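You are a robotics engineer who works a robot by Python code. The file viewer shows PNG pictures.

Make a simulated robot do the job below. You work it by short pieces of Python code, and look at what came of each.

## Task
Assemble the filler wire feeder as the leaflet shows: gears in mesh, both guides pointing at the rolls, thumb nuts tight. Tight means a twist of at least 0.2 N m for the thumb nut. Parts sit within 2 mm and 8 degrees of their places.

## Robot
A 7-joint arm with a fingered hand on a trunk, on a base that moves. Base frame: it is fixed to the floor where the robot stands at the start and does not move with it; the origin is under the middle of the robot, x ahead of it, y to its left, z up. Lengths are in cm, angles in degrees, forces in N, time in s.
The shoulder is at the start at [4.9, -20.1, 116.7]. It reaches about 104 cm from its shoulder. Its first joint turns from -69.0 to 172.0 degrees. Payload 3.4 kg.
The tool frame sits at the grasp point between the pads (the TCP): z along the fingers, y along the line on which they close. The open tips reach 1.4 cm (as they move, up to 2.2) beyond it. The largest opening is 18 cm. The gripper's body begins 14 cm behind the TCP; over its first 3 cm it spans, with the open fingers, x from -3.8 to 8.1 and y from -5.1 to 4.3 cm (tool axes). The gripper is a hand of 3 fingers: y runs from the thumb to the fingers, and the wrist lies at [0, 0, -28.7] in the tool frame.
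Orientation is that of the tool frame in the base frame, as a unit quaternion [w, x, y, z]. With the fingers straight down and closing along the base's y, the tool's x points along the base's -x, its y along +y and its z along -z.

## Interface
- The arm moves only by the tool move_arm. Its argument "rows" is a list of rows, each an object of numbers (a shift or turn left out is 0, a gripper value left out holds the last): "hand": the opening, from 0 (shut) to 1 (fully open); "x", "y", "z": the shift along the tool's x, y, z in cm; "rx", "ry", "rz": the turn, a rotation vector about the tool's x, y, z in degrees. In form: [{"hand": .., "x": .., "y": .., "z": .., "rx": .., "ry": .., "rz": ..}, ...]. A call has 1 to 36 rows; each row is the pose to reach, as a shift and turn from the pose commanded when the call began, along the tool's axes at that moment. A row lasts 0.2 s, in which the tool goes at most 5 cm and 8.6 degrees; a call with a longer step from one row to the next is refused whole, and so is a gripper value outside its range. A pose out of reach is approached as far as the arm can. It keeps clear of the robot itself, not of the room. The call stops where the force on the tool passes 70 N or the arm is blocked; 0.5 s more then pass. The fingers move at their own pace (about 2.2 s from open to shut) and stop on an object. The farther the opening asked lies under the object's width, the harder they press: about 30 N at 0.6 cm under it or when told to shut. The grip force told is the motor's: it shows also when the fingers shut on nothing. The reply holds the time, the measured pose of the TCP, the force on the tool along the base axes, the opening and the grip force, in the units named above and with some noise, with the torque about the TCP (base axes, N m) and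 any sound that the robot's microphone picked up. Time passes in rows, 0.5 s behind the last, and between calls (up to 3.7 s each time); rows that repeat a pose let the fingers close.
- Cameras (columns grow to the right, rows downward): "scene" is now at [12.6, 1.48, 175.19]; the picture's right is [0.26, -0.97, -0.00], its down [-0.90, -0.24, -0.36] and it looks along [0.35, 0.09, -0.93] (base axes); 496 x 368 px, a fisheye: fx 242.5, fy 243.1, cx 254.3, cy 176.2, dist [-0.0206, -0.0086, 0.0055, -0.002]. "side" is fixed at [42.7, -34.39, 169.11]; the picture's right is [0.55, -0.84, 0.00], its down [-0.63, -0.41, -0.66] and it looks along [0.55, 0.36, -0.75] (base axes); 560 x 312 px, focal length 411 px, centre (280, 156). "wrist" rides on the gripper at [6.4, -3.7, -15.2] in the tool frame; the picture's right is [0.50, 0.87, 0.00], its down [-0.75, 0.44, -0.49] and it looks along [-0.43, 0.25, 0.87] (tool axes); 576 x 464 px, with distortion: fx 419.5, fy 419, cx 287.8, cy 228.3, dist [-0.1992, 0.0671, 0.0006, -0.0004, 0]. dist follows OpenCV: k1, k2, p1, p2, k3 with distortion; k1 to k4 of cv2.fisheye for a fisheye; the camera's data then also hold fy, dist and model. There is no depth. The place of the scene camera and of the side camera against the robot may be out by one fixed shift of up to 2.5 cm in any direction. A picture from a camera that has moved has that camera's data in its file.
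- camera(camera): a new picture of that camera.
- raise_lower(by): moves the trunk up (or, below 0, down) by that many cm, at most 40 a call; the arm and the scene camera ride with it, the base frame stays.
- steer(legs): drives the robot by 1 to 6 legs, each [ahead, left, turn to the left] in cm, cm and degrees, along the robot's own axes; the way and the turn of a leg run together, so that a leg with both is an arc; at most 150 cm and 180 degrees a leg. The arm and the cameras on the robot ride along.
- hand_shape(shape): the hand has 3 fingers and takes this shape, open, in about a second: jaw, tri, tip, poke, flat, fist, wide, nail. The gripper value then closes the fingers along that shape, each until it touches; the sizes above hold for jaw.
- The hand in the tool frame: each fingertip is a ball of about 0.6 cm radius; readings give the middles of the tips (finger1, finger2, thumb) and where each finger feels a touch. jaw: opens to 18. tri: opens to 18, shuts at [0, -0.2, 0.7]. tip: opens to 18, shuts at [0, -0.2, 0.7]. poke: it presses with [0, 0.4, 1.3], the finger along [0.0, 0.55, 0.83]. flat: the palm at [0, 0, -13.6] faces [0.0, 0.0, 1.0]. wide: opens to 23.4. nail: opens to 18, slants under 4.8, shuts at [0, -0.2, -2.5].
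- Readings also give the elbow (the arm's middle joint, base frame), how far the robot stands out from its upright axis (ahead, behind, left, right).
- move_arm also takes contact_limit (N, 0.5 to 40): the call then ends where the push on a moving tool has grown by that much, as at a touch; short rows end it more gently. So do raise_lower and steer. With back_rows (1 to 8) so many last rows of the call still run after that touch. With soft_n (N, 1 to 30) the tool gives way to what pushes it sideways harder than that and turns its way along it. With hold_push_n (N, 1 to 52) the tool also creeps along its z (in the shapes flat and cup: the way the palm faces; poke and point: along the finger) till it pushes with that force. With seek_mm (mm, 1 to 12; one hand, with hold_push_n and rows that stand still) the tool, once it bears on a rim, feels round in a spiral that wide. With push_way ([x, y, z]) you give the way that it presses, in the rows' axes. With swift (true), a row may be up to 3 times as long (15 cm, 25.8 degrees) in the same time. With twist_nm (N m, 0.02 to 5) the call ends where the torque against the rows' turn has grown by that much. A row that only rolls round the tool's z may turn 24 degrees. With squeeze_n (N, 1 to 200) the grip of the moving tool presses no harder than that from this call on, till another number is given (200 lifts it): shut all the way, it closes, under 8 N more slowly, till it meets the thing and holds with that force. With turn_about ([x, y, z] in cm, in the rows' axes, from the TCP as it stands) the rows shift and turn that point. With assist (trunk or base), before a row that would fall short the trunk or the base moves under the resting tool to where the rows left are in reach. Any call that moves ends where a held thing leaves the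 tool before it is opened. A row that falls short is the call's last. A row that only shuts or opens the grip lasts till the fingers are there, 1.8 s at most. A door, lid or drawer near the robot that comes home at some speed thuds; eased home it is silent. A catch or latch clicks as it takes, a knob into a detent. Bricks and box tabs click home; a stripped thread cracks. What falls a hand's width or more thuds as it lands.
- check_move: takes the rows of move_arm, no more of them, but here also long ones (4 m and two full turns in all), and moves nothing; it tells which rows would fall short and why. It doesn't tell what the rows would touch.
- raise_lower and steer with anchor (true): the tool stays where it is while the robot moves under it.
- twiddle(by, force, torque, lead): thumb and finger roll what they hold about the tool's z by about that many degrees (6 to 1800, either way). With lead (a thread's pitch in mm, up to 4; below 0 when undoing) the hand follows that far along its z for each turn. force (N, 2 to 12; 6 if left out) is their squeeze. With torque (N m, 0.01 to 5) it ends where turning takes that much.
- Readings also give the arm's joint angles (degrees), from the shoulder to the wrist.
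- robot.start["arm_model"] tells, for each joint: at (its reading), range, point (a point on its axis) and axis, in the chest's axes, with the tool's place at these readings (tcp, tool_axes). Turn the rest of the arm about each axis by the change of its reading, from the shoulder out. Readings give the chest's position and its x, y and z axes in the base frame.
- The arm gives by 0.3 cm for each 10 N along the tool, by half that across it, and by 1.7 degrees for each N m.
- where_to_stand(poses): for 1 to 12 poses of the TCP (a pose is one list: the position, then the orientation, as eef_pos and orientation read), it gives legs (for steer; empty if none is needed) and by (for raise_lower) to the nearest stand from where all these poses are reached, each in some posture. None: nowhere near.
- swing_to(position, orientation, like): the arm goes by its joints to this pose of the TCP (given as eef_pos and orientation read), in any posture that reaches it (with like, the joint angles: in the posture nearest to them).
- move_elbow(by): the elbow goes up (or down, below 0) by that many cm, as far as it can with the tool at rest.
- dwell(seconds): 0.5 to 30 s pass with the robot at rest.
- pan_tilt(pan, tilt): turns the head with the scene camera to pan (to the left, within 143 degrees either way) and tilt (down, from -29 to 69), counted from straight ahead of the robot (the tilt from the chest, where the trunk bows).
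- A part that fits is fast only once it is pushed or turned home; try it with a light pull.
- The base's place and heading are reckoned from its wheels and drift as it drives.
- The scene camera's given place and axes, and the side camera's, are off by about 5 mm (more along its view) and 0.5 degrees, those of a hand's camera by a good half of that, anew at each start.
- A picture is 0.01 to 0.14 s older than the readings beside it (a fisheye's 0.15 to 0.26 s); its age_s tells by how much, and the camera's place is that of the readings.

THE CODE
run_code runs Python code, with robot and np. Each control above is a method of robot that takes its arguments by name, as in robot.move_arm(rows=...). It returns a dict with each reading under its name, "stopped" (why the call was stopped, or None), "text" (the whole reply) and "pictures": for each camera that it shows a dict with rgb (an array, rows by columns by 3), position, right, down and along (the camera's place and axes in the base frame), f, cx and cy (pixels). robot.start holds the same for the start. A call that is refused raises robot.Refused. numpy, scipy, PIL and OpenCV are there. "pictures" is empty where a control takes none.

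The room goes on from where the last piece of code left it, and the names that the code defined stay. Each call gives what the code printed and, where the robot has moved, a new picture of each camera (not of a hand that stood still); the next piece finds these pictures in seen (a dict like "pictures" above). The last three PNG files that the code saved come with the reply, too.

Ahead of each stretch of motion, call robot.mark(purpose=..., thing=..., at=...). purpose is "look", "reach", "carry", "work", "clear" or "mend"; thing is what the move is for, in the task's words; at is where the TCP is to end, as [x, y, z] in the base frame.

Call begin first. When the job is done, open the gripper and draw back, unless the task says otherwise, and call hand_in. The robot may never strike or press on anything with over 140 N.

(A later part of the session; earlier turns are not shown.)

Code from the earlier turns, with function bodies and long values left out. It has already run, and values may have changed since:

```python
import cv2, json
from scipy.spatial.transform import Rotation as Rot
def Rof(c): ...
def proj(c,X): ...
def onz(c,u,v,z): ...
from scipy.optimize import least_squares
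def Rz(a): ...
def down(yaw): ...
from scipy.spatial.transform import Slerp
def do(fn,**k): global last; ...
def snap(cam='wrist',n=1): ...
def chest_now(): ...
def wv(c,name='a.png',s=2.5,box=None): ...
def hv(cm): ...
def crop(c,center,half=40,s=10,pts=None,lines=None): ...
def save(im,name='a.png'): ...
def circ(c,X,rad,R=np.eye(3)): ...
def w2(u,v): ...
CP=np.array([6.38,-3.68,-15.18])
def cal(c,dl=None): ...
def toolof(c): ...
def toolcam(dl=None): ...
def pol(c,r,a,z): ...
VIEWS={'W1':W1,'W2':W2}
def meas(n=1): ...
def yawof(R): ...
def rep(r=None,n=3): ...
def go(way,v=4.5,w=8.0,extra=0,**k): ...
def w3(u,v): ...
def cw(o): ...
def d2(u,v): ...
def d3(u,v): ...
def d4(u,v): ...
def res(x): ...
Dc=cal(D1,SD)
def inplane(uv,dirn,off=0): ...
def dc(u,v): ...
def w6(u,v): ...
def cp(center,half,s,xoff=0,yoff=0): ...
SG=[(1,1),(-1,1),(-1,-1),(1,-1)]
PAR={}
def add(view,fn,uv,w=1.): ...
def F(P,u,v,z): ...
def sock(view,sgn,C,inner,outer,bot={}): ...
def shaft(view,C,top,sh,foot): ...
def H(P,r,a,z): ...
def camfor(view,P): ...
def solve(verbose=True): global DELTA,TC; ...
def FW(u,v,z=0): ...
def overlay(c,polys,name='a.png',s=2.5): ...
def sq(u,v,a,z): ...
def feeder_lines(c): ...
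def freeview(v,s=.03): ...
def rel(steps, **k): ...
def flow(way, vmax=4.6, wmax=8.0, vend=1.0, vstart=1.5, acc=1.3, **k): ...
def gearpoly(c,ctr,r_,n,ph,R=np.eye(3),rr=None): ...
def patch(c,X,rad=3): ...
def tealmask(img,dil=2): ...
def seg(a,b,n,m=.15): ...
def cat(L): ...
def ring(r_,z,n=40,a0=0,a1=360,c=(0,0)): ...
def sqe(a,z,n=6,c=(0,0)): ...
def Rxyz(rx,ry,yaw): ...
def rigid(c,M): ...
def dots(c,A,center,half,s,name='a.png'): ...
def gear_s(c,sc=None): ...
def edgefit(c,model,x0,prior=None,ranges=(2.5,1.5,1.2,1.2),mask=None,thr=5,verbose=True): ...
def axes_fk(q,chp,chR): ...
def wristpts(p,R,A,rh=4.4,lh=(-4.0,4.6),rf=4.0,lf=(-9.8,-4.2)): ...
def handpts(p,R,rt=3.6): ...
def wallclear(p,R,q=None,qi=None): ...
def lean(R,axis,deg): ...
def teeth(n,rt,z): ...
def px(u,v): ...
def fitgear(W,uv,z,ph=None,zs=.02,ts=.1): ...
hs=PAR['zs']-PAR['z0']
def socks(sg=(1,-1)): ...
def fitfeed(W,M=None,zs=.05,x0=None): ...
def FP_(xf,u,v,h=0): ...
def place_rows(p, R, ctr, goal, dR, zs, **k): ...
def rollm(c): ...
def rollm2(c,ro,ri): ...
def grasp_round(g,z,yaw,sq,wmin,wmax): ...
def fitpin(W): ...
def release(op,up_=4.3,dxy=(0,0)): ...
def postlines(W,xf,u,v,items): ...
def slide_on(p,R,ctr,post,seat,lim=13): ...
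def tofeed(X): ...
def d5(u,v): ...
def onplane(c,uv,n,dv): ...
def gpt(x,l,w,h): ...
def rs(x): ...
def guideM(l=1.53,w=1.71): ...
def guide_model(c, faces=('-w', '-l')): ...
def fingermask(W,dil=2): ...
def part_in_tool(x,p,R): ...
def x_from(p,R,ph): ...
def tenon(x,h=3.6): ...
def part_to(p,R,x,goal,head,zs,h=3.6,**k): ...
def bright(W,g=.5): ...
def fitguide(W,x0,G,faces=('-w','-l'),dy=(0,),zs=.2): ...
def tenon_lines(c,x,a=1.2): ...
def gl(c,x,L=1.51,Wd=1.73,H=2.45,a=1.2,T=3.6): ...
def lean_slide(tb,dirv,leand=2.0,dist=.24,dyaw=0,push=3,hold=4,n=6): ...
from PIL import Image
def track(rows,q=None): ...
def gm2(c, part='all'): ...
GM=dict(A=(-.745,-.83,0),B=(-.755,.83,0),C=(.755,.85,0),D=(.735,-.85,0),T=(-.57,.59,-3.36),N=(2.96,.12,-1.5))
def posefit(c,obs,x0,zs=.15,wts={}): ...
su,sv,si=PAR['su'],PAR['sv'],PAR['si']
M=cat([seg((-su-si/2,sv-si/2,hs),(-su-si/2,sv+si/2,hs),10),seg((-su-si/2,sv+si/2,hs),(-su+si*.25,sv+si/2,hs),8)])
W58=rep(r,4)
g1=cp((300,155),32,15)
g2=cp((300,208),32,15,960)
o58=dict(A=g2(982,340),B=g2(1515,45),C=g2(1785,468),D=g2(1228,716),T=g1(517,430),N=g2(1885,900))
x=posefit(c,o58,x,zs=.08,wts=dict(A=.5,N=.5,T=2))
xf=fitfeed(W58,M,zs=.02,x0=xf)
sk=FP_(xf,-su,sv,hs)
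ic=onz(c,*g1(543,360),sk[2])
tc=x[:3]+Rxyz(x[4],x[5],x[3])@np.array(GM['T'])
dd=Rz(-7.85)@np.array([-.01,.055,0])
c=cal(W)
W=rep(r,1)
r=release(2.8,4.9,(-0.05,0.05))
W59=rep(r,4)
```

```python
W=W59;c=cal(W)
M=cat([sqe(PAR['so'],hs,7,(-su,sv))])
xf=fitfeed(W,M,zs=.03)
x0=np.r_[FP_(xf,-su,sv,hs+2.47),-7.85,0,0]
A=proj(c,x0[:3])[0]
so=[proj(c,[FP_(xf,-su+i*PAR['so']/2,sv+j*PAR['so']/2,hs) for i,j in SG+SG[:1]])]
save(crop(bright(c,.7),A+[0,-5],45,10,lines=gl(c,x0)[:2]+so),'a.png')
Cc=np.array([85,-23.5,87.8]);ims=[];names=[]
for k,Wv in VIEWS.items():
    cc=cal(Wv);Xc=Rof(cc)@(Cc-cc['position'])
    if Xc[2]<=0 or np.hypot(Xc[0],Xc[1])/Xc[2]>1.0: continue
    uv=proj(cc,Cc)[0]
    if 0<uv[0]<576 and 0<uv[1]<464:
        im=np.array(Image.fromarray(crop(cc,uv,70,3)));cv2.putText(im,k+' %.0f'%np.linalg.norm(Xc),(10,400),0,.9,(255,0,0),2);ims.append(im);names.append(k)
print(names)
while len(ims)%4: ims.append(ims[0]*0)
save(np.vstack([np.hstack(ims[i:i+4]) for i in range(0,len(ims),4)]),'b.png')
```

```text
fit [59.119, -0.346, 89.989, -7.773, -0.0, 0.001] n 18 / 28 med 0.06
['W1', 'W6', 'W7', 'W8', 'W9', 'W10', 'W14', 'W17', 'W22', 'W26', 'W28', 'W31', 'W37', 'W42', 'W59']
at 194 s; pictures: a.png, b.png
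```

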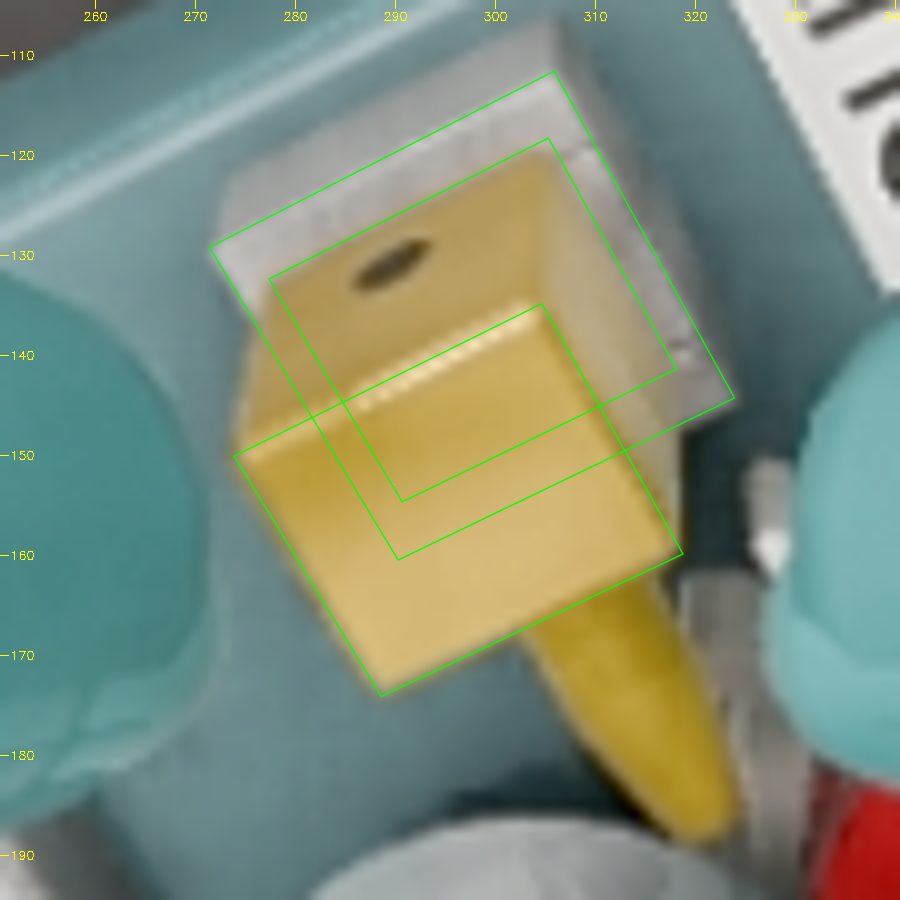

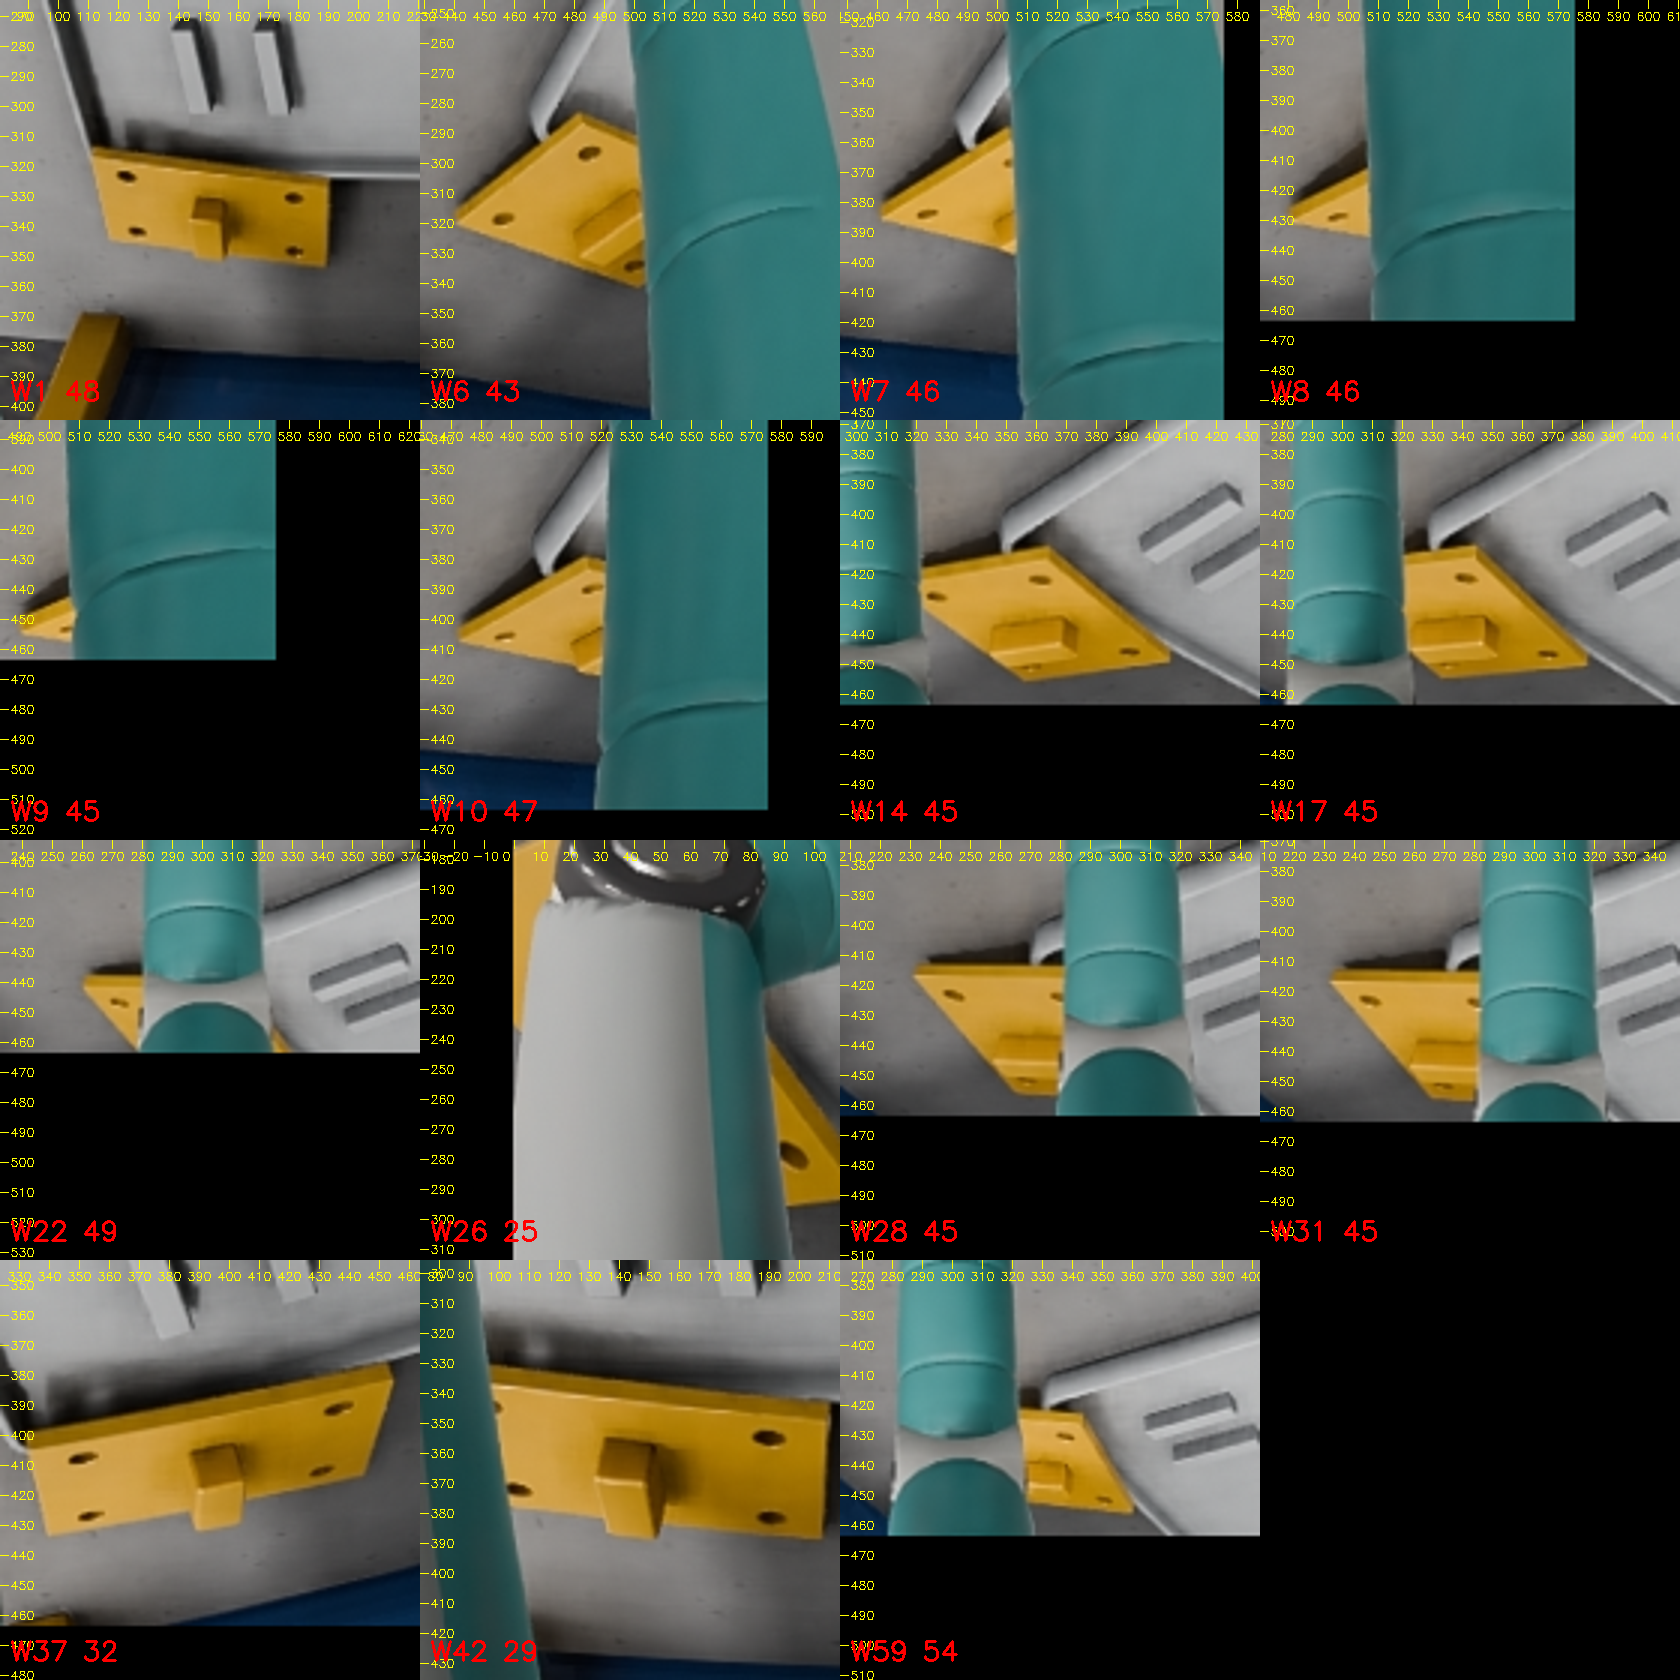

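```python
cen={'W37':(394,404),'W42':(153,362),'W14':(363,432),'W6':(480,330)}
ims=[crop(bright(VIEWS[k],.8),cen[k],66,7) for k in cen]
save(np.vstack([np.hstack(ims[:2]),np.hstack(ims[2:])]),'b.png')
```

```text
at 194 s; pictures: b.png
```

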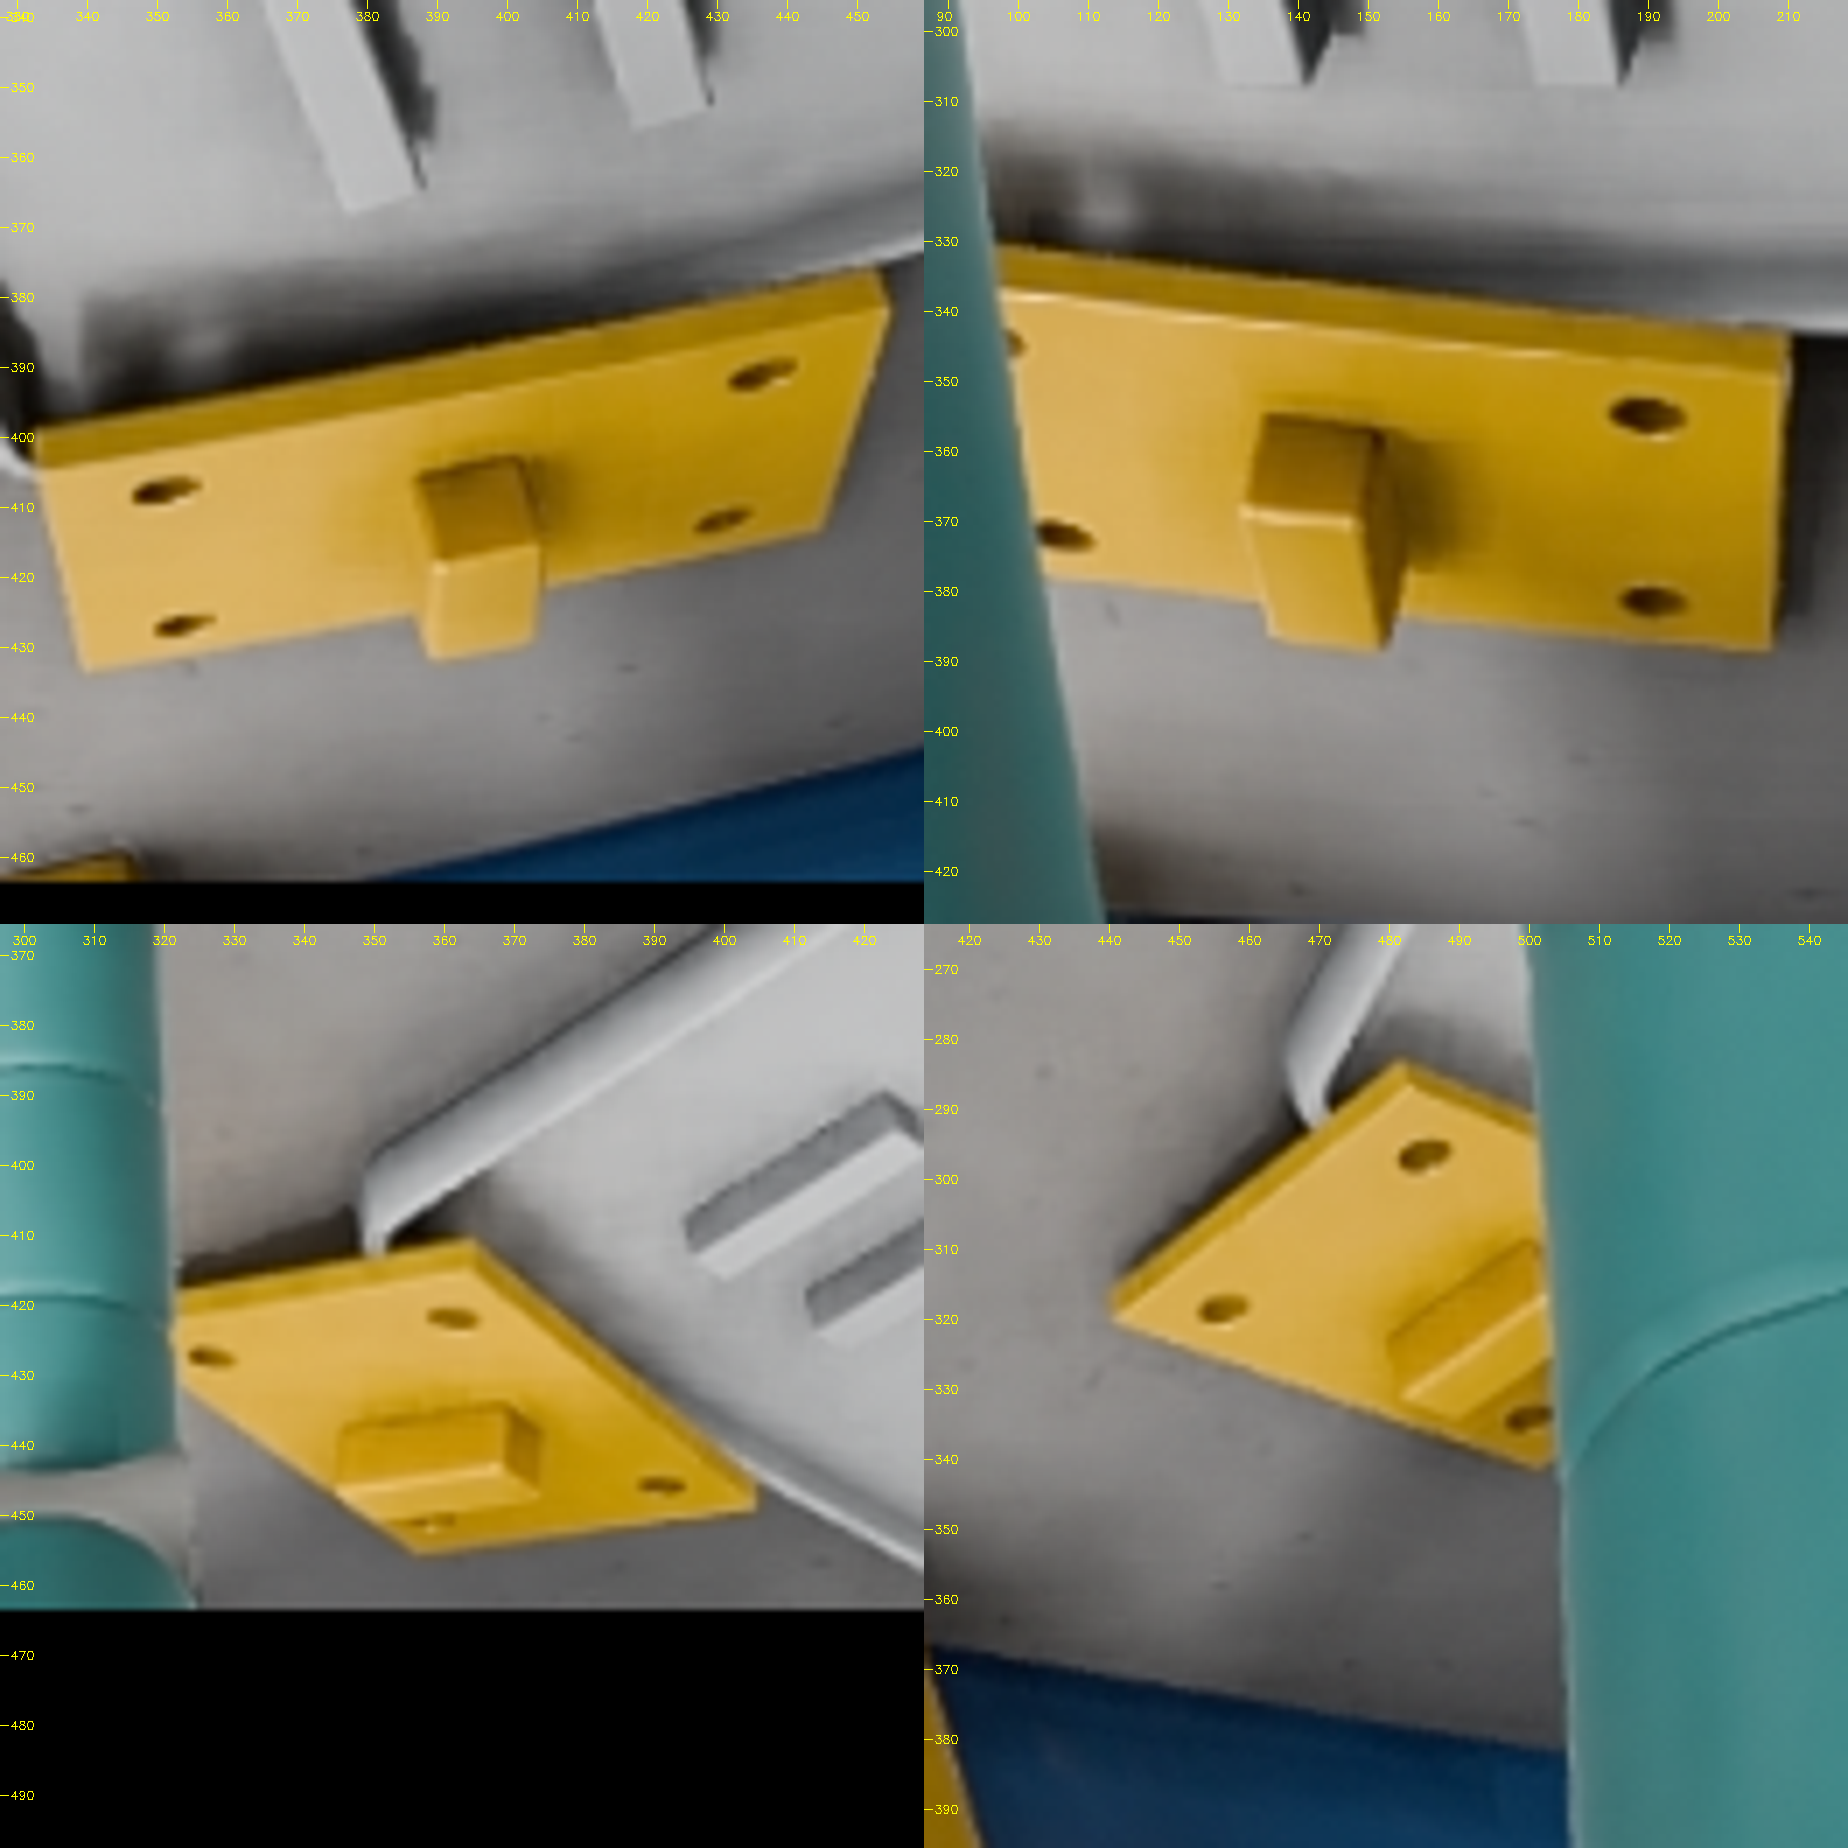

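```python
raw={'W37':{('h',-1,1):(166,491),('h',1,1):(762,374),('h',-1,-1):(183,626),('h',1,-1):(723,521),('c',-1,1):(35,472),('c',1,1):(891,308),('c',-1,-1):(84,674),('c',1,-1):(822,528),('b',-1,1):(34,432),('b',1,1):(876,266),('t',-1,1):(430,565),('t',1,1):(541,543),('t',-1,-1):(430,661),('t',1,-1):(535,643),('f',-1,1):(415,475),('f',1,1):(522,455)},
'W42':{('h',1,1):(1647,414),('h',1,-1):(1653,601),('h',-1,-1):(1064,536),('c',1,1):(1788,377),('c',1,-1):(1772,652),('b',1,1):(1791,332),('t',-1,1):(1240,510),('t',1,1):(1360,521),('t',-1,-1):(1270,636),('t',1,-1):(1386,651),('f',-1,1):(1262,412),('f',1,1):(1385,425)},
'W14':{('h',-1,1):(453,1318),('h',-1,-1):(211,1357),('h',1,1):(661,1486),('c',-1,1):(472,1270),('c',1,1):(757,1510),('c',1,-1):(415,1556),('b',-1,1):(472,1238),('t',-1,1):(503,1464),('t',-1,-1):(334,1490),('t',1,1):(542,1497),('f',-1,1):(506,1402),('f',-1,-1):(342,1423)},
'W6':{('h',-1,1):(1424,1155),('h',-1,-1):(1223,1309),('h',1,-1):(1530,1419),('c',-1,1):(1408,1083),('c',-1,-1):(1110,1318),('c',1,-1):(1542,1471),('t',-1,-1):(1403,1397),('f',-1,-1):(1388,1342),('f',-1,1):(1530,1238)}}
offs={'W37':(0,0),'W42':(924,0),'W14':(0,924),'W6':(924,924)}
def covpt(D,k):
    a,b,t,hw,hl,hh,hu,hv_,ou,ov=D;n,i,j=k
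    return np.array({'h':(i*hu,j*hv_,0),'c':(i*a,j*b,0),'b':(i*a,j*b,-t),'t':(i*hw+ou,j*hl+ov,hh),'f':(i*hw+ou,j*hl+ov,0)}[n])
def rs(x):
    R=Rxyz(x[4],x[5],x[3]);e=[]
    for n,(k,o_) in enumerate(raw.items()):
        cc=cal(VIEWS[k]);f=cp(cen[k],66,7,*offs[k]);sh=x[16+3*n:19+3*n]
        for kk,uv in o_.items(): e.append(proj(cc,x[:3]+sh+R@covpt(x[6:16],kk))[0]-f(*uv))
    return np.r_[np.concatenate(e),x[16:]/.15*.4,(x[12]-2.98)/.03*.4,(x[13]-1.94)/.03*.4]
s=least_squares(rs,np.r_[85,-23.5,87.6,-15,15,0,4,2.8,.4,.5,1.2,1,2.98,1.94,0,0,np.zeros(12)])
XC=s.x[:6];DC=s.x[6:16];print(XC,DC,s.x[16:].reshape(4,3),np.sqrt(np.mean(s.fun**2)))
RC=Rxyz(XC[4],XC[5],XC[3]);print(RC)
for k in [('b',i,j) for i,j in SG]+[('t',i,j) for i,j in SG]: print(k,XC[:3]+RC@covpt(DC,k))
```

```text
[ 84.82 -23.97  87.33 -17.23  14.57  -1.54] [ 4.2   2.89  0.46  0.55  1.34  1.02  2.99  1.94  0.01 -0.03] [[ 0.02 -0.06 -0.05]
 [-0.    0.03 -0.05]
 [ 0.04 -0.04  0.01]
 [-0.06  0.07  0.09]] 0.3287995652902796
[[ 0.96  0.29 -0.03]
 [-0.29  0.92 -0.25]
 [-0.05  0.25  0.97]]
('b', 1, 1) [ 89.69 -22.4   87.41]
('b', -1, 1) [ 81.66 -19.97  87.82]
('b', -1, -1) [ 79.97 -25.31  86.38]
('b', 1, -1) [ 88.   -27.74  85.97]
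('t', 1, 1) [ 85.71 -23.18  88.62]
('t', -1, 1) [ 84.67 -22.86  88.67]
('t', -1, -1) [ 83.88 -25.34  88.01]
('t', 1, -1) [ 84.93 -25.66  87.95]
at 194 s; pictures: none, as the robot has not moved
```

```python
SH0=np.array([77.3,-21.05]);SH1=np.array([120.9,-27.1]);sd=(SH1-SH0)/np.linalg.norm(SH1-SH0);sn=np.array([-sd[1],sd[0]])
def shelfdist(P):
    P=np.atleast_2d(P);a=(P[:,:2]-SH0)@sd;b=(P[:,:2]-SH0)@sn;z=P[:,2]
    d1=np.sqrt(np.maximum(-a,0)**2+np.maximum(b,0)**2+np.maximum(np.maximum(105.7-z,z-107.1),0)**2)
    # leaflet: half space behind a plane that leans back 30 deg from the edge
    dl=np.where(z>106.9,np.hypot(np.maximum(-a,0),np.maximum((b+(z-106.9)*np.tan(np.radians(28)))*.88,0)),99)
    return np.minimum(d1,dl)
def handcloud(p,R,q=None,rho=1.6):
    t=np.linspace(0,2*np.pi,36);P=[]
    for z in np.arange(13.6,25,.5): P.append(np.stack([4.3*np.cos(t),4.3*np.sin(t),np.full(36,-z)],1))
    for a in(30,150,270):
        d_=np.array([np.cos(np.radians(a)),np.sin(np.radians(a)),0])
        for s_ in np.linspace(0,1,8): P.append([d_*((rho*.6+5.6)*(1-s_)+4.6*s_)+[0,0,-7.6-6*s_]])
    P.append(CP+2.6*np.array([[i,j,k] for i in(-.7,.7) for j in(-.7,.7) for k in(-.7,.7)]))
    P=np.vstack(P)@R.T+p
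    if q is not None:
        cp_,cR_=chest_now();P=np.vstack([P]+wristpts(p,R,axes_fk(q,cp_,cR_)))
    return P
def covgrip(XC,phi,vp=-.45,hp=.68,rho=1.25):
    RC=Rxyz(XC[4],XC[5],XC[3]);R=RC@Rot.from_euler('x',-phi,degrees=True).as_matrix()@down(-120)
    mid=np.array([.866*rho,-.5*rho,1.36])/2
    return XC[:3]+RC@[0,vp,hp]-R@mid,R
for phi in(35,37,39,41):
    pg,Rg=covgrip(XC,phi);print(phi,pg,'lean %.1f'%np.degrees(np.arccos(-Rg[2,2])),'shelf %.2f'%shelfdist(handcloud(pg,Rg)).min())
pg,Rg=covgrip(XC,40)
ph_=pg-3.2*Rg[:,2]
Rm=Slerp([0,1],Rot.from_matrix([toolof(W59)[1],Rg]))
way=[((62,-6,99.5),Rm(.35).as_matrix(),hv(2.4)),((78,-15,97),Rm(.85).as_matrix(),hv(2.4)),(pg-6*Rg[:,2]+[-1,0,0],Rg,hv(2.4)),(ph_,Rg,hv(2.4))]
rows=flow(way,dry=True,vend=.7);print(len(rows),robot.check_move(rows=rows)['text'])
for p_,R_,q_,e_ in track(rows): print(p_.round(1),q_.round(0),'%.2f'%e_,'shelf %.1f'%shelfdist(handcloud(p_,R_,q_)).min())
c=cal(W59)
print('feeder base corners',[onz(c,*px(*uv),86.6) for uv in((1228,648),(1005,38),(440,340))], 'tray corner',onz(c,*px(828,1035),87.75))
```

```text
35 [ 84.61 -24.9   88.74] lean 20.8 shelf 0.00
37 [ 84.62 -24.87  88.75] lean 22.8 shelf 0.00
39 [ 84.63 -24.84  88.76] lean 24.8 shelf 0.12
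41 [ 84.64 -24.81  88.77] lean 26.8 shelf 0.69
15 every row is in reach
fingertips at the last pose, as now bent (base frame): [[86.7, -23.7, 90.4], [84.2, -25.8, 91.8], [83.4, -22.6, 90.5]]
[52.8 -3.6 98.7] [ 90.  77. -73. 119.  93. -95. -72.] 0.00 shelf 24.2
[55.1 -4.1 99. ] [ 94.  76. -78. 122.  93. -93. -63.] 0.00 shelf 21.8
[58.  -4.8 99.3] [ 97.  75. -81. 125.  91. -91. -52.] 0.00 shelf 19.5
[61.2 -5.7 99.5] [100.  72. -84. 128.  89. -89. -39.] 0.00 shelf 16.9
[64.8 -7.1 99.4] [101.  68. -88. 130.  85. -88. -25.] 0.00 shelf 13.9
[68.5 -8.8 99. ] [103.  62. -91. 130.  81. -87. -12.] 0.00 shelf 10.6
[ 72.  -10.8  98.4] [103.  56. -94. 129.  77. -86.   1.] 0.00 shelf 7.3
[ 75.4 -13.   97.6] [104.  49. -97. 127.  74. -85.  14.] 0.00 shelf 4.3
[ 78.4 -15.3  96.9] [ 104.   43. -100.  123.   71.  -85.   24.] 0.00 shelf 2.7
[ 80.8 -17.6  96.3] [ 104.   38. -102.  118.   71.  -84.   28.] 0.00 shelf 0.9
[ 82.6 -19.7  95.7] [ 104.   33. -103.  114.   70.  -84.   31.] 0.00 shelf 0.0
[ 84.  -21.4  94.9] [ 103.   30. -104.  109.   69.  -83.   33.] 0.00 shelf 0.0
[ 84.8 -22.7  93.8] [ 102.   27. -104.  106.   68.  -82.   34.] 0.00 shelf 0.0
[ 85.1 -23.3  92.5] [ 101.   27. -105.  105.   67.  -81.   34.] 0.00 shelf 0.0
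[ 85.2 -23.5  91.6] [  99.   26. -105.  104.   66.  -81.   34.] 0.00 shelf 0.2
feeder base corners [array([69.92,  1.73, 86.6 ]), array([49.82,  4.52, 86.6 ]), array([ 47.56, -11.71,  86.6 ])] tray corner [ 79.56 -20.23  87.75]
at 194 s; pictures: scene, wrist, side
```

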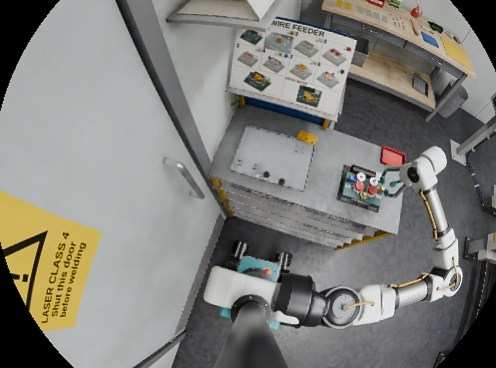

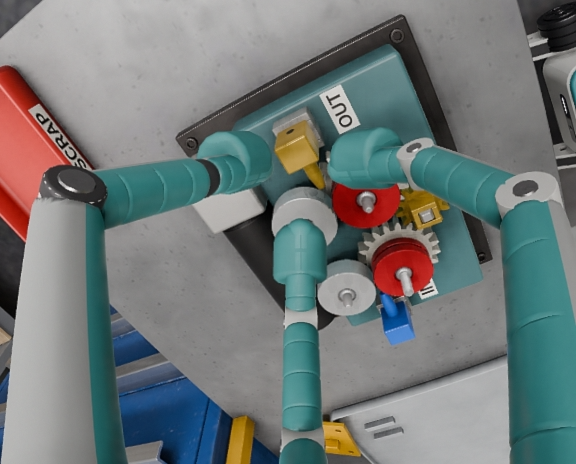

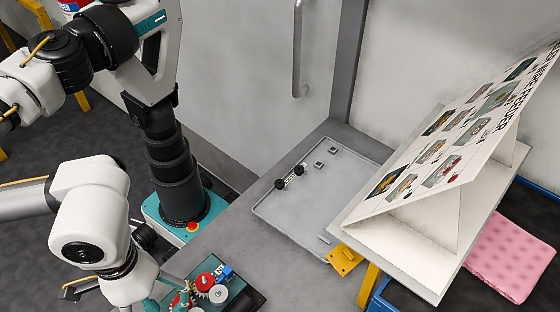

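```python
PHI=43.5
pg,Rg=covgrip(XC,PHI);print(pg,shelfdist(handcloud(pg,Rg)).min())
ph_=pg+RC@[0,2.0,1.3]
Rm=Slerp([0,1],Rot.from_matrix([toolof(W59)[1],Rg]))
way=[((62,-5.5,99.6),Rm(.4).as_matrix(),hv(2.5)),((77,-12.5,96),Rm(.93).as_matrix(),hv(2.5)),(ph_+[-1.4,3.2,1.6],Rg,hv(2.5)),(ph_,Rg,hv(2.5))]
rows=flow(way,dry=True,vend=.7);print(len(rows),robot.check_move(rows=rows)['text'])
for p_,R_,q_,e_ in track(rows): print(p_.round(1),q_.round(0),'%.2f'%e_,'shelf %.1f'%shelfdist(handcloud(p_,R_,q_)).min(),'low %.1f'%(handpts(p_,R_,2)[:,2].min()-.7),'cam',(p_+R_@CP).round(1))
# check the shelf edge in the side camera
S=snap('side',2)
im=Image.fromarray(S['rgb']).resize((560*3,312*3),Image.BICUBIC);im=np.array(im)
for z in(106.9,105.9):
    L=proj(Dc,[np.r_[SH0-sn*25,z],np.r_[SH0,z],np.r_[SH1,z]]);cv2.polylines(im,[np.round((L+.5)*3-.5).astype(np.int32)],False,(255,0,255),1)
L=proj(Dc,[XC[:3]+RC@covpt(DC,('c',i,j)) for i,j in SG+SG[:1]]);cv2.polylines(im,[np.round((L+.5)*3-.5).astype(np.int32)],False,(0,0,255),1)
save(im,'b.png')
```

```text
[ 84.65 -24.78  88.78] 1.4288326121350703
16 every row is in reach
fingertips at the last pose, as now bent (base frame): [[86.7, -23.5, 89.2], [84.3, -25.5, 90.8], [83.4, -22.4, 89.4]]
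[52.8 -3.6 98.7] [ 89.  78. -73. 119.  93. -95. -71.] 0.00 shelf 23.8 low 97.1 cam [ 46.6   3.  113.1]
[55.1 -3.9 99.1] [ 93.  77. -77. 123.  92. -93. -62.] 0.00 shelf 22.1 low 97.5 cam [ 49.4   3.7 113.1]
[57.9 -4.5 99.4] [ 96.  76. -80. 127.  90. -90. -50.] 0.00 shelf 20.0 low 97.7 cam [ 53.1   4.4 113. ]
[60.7 -5.2 99.6] [ 98.  74. -82. 130.  87. -89. -37.] 0.00 shelf 17.9 low 97.8 cam [ 56.9   4.8 112.6]
[63.7 -6.  99.5] [ 99.  71. -85. 133.  83. -87. -24.] 0.00 shelf 15.7 low 97.7 cam [ 61.1   5.  112.1]
[67.  -7.1 99.1] [100.  67. -89. 135.  78. -87. -10.] 0.00 shelf 13.1 low 97.2 cam [ 65.5   4.7 111.1]
[70.1 -8.5 98.3] [100.  62. -92. 136.  73. -87.   3.] 0.00 shelf 10.5 low 96.4 cam [ 70.    3.9 109.7]
[ 73.1 -10.   97.4] [101.  56. -96. 135.  68. -87.  16.] 0.00 shelf 8.0 low 95.5 cam [ 74.5   2.8 108.2]
[ 75.9 -11.7  96.4] [101.  49. -99. 133.  64. -88.  29.] 0.00 shelf 6.8 low 94.5 cam [ 78.7   1.4 106.7]
[ 78.6 -13.8  95.4] [ 101.   43. -102.  129.   63.  -88.   36.] 0.00 shelf 5.1 low 93.5 cam [ 82.2  -0.6 105.3]
[ 80.8 -16.   94.2] [ 101.   38. -104.  124.   62.  -86.   38.] 0.00 shelf 3.7 low 92.3 cam [ 84.8  -2.8 104.1]
[ 82.4 -18.   93.2] [ 101.   34. -105.  119.   61.  -85.   40.] 0.00 shelf 3.1 low 91.3 cam [ 86.7  -4.9 102.9]
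[ 83.7 -19.8  92.3] [ 100.   31. -105.  115.   61.  -84.   40.] 0.00 shelf 2.7 low 90.4 cam [ 88.1  -6.7 101.9]
[ 84.4 -21.3  91.5] [  99.   29. -105.  111.   60.  -83.   39.] 0.00 shelf 2.3 low 89.6 cam [ 88.9  -8.2 101.2]
[ 84.9 -22.5  90.9] [  98.   28. -105.  109.   60.  -82.   38.] 0.00 shelf 1.9 low 89.0 cam [ 89.4  -9.4 100.6]
[ 85.2 -23.3  90.5] [  97.   27. -105.  107.   60.  -82.   38.] 0.00 shelf 1.7 low 88.7 cam [ 89.7 -10.2 100.2]
at 194 s; pictures: scene, wrist, side, b.png
```

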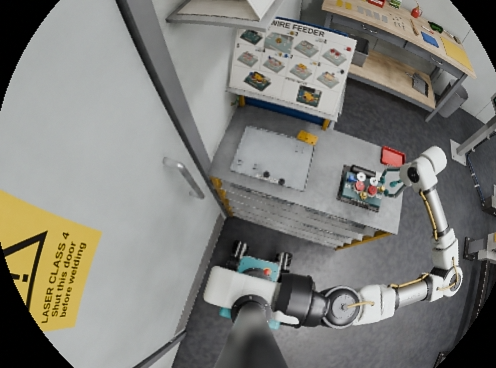

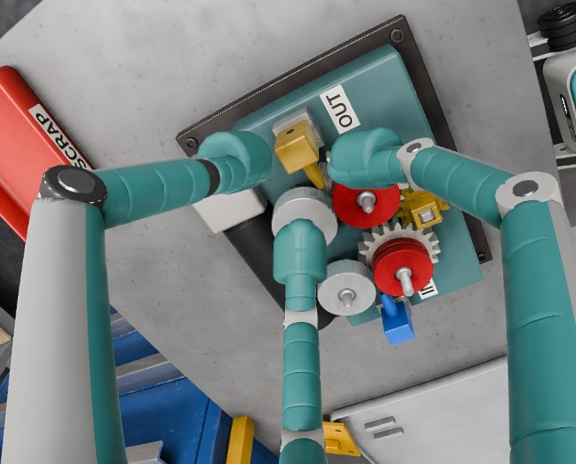

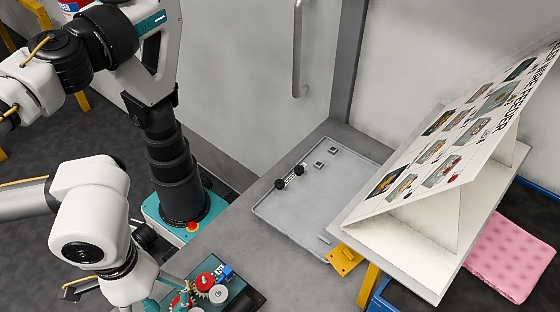

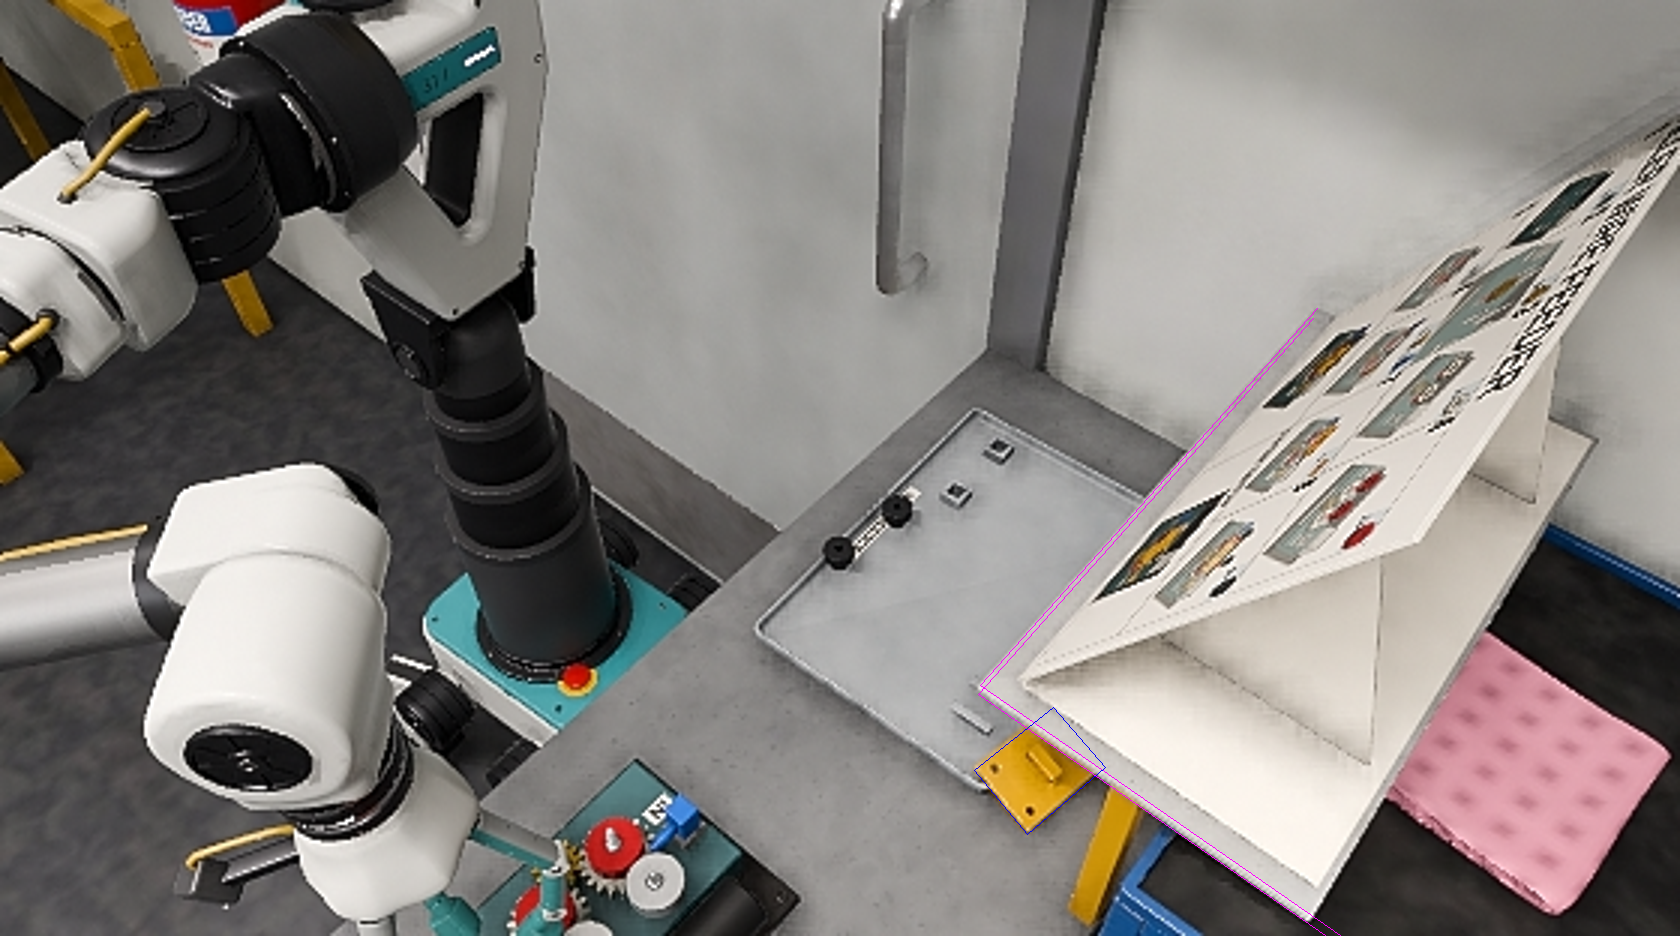

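```python
S=snap('side',6);Dz=dict(Dc);Dz['rgb']=S['rgb']
Ls=[proj(Dc,[np.r_[SH0-sn*20,z],np.r_[SH0,z]]) for z in(106.9,105.9,104.9)]
im=crop(Dz,(352,246),36,13,lines=Ls);im2=crop(Dz,(352,246),36,13)
save(np.hstack([im,im2]),'b.png')
```

```text
at 194 s; pictures: b.png
```

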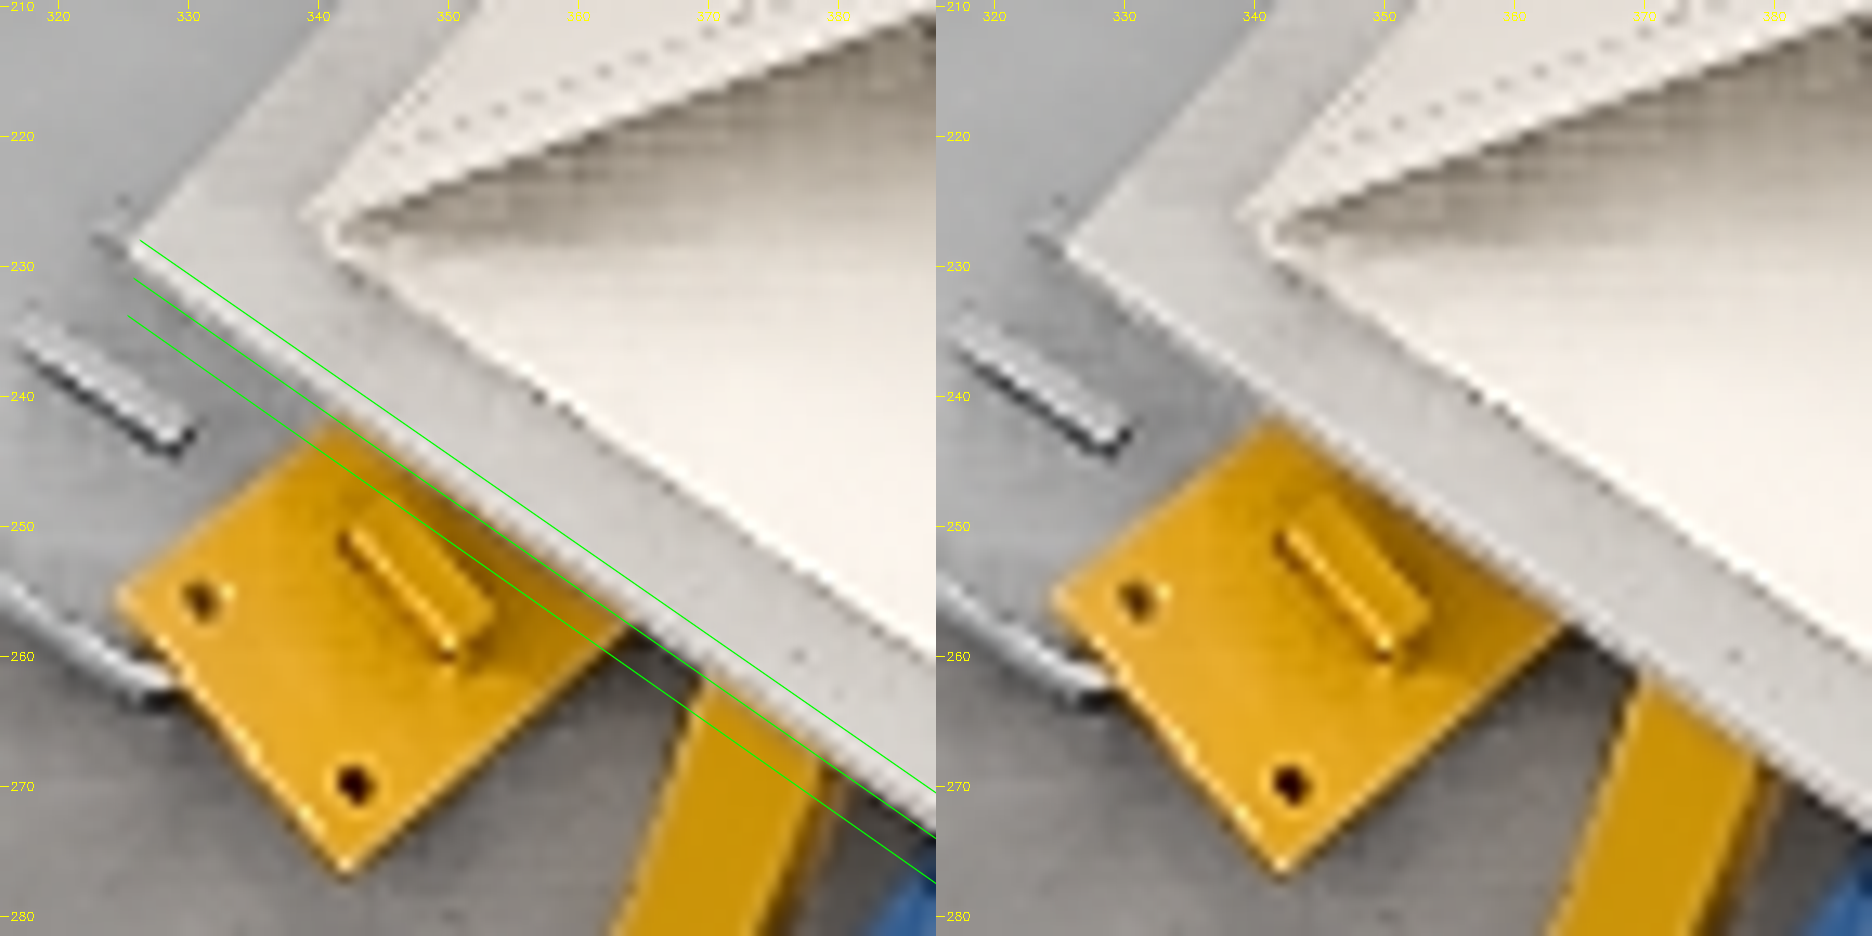

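```python
robot.mark(purpose='reach',thing='cover',at=pg.round(2).tolist())
r=flow(way,vend=.6)
W60=rep(r,4);VIEWS['W60']=W60
wv(W60,'d.png')
```

```text
stop None | t 198.0 | tcp [ 85.11 -23.44  90.55] yaw -136.21 tilt [-10.77 -25.83] | F [0.0, 0.6, -0.2] M [0.02, 0.0, 0.01] | open 2.62 grip 0.1 [[1.5, 0.95, 0.64], [-1.65, 0.9, 0.74], [0.03, -1.96, 0.63]]
    ["joints allow a turn about the tool's z of: [210.0, -220.0]"]
at 198 s; pictures: scene, wrist, side, d.png
```

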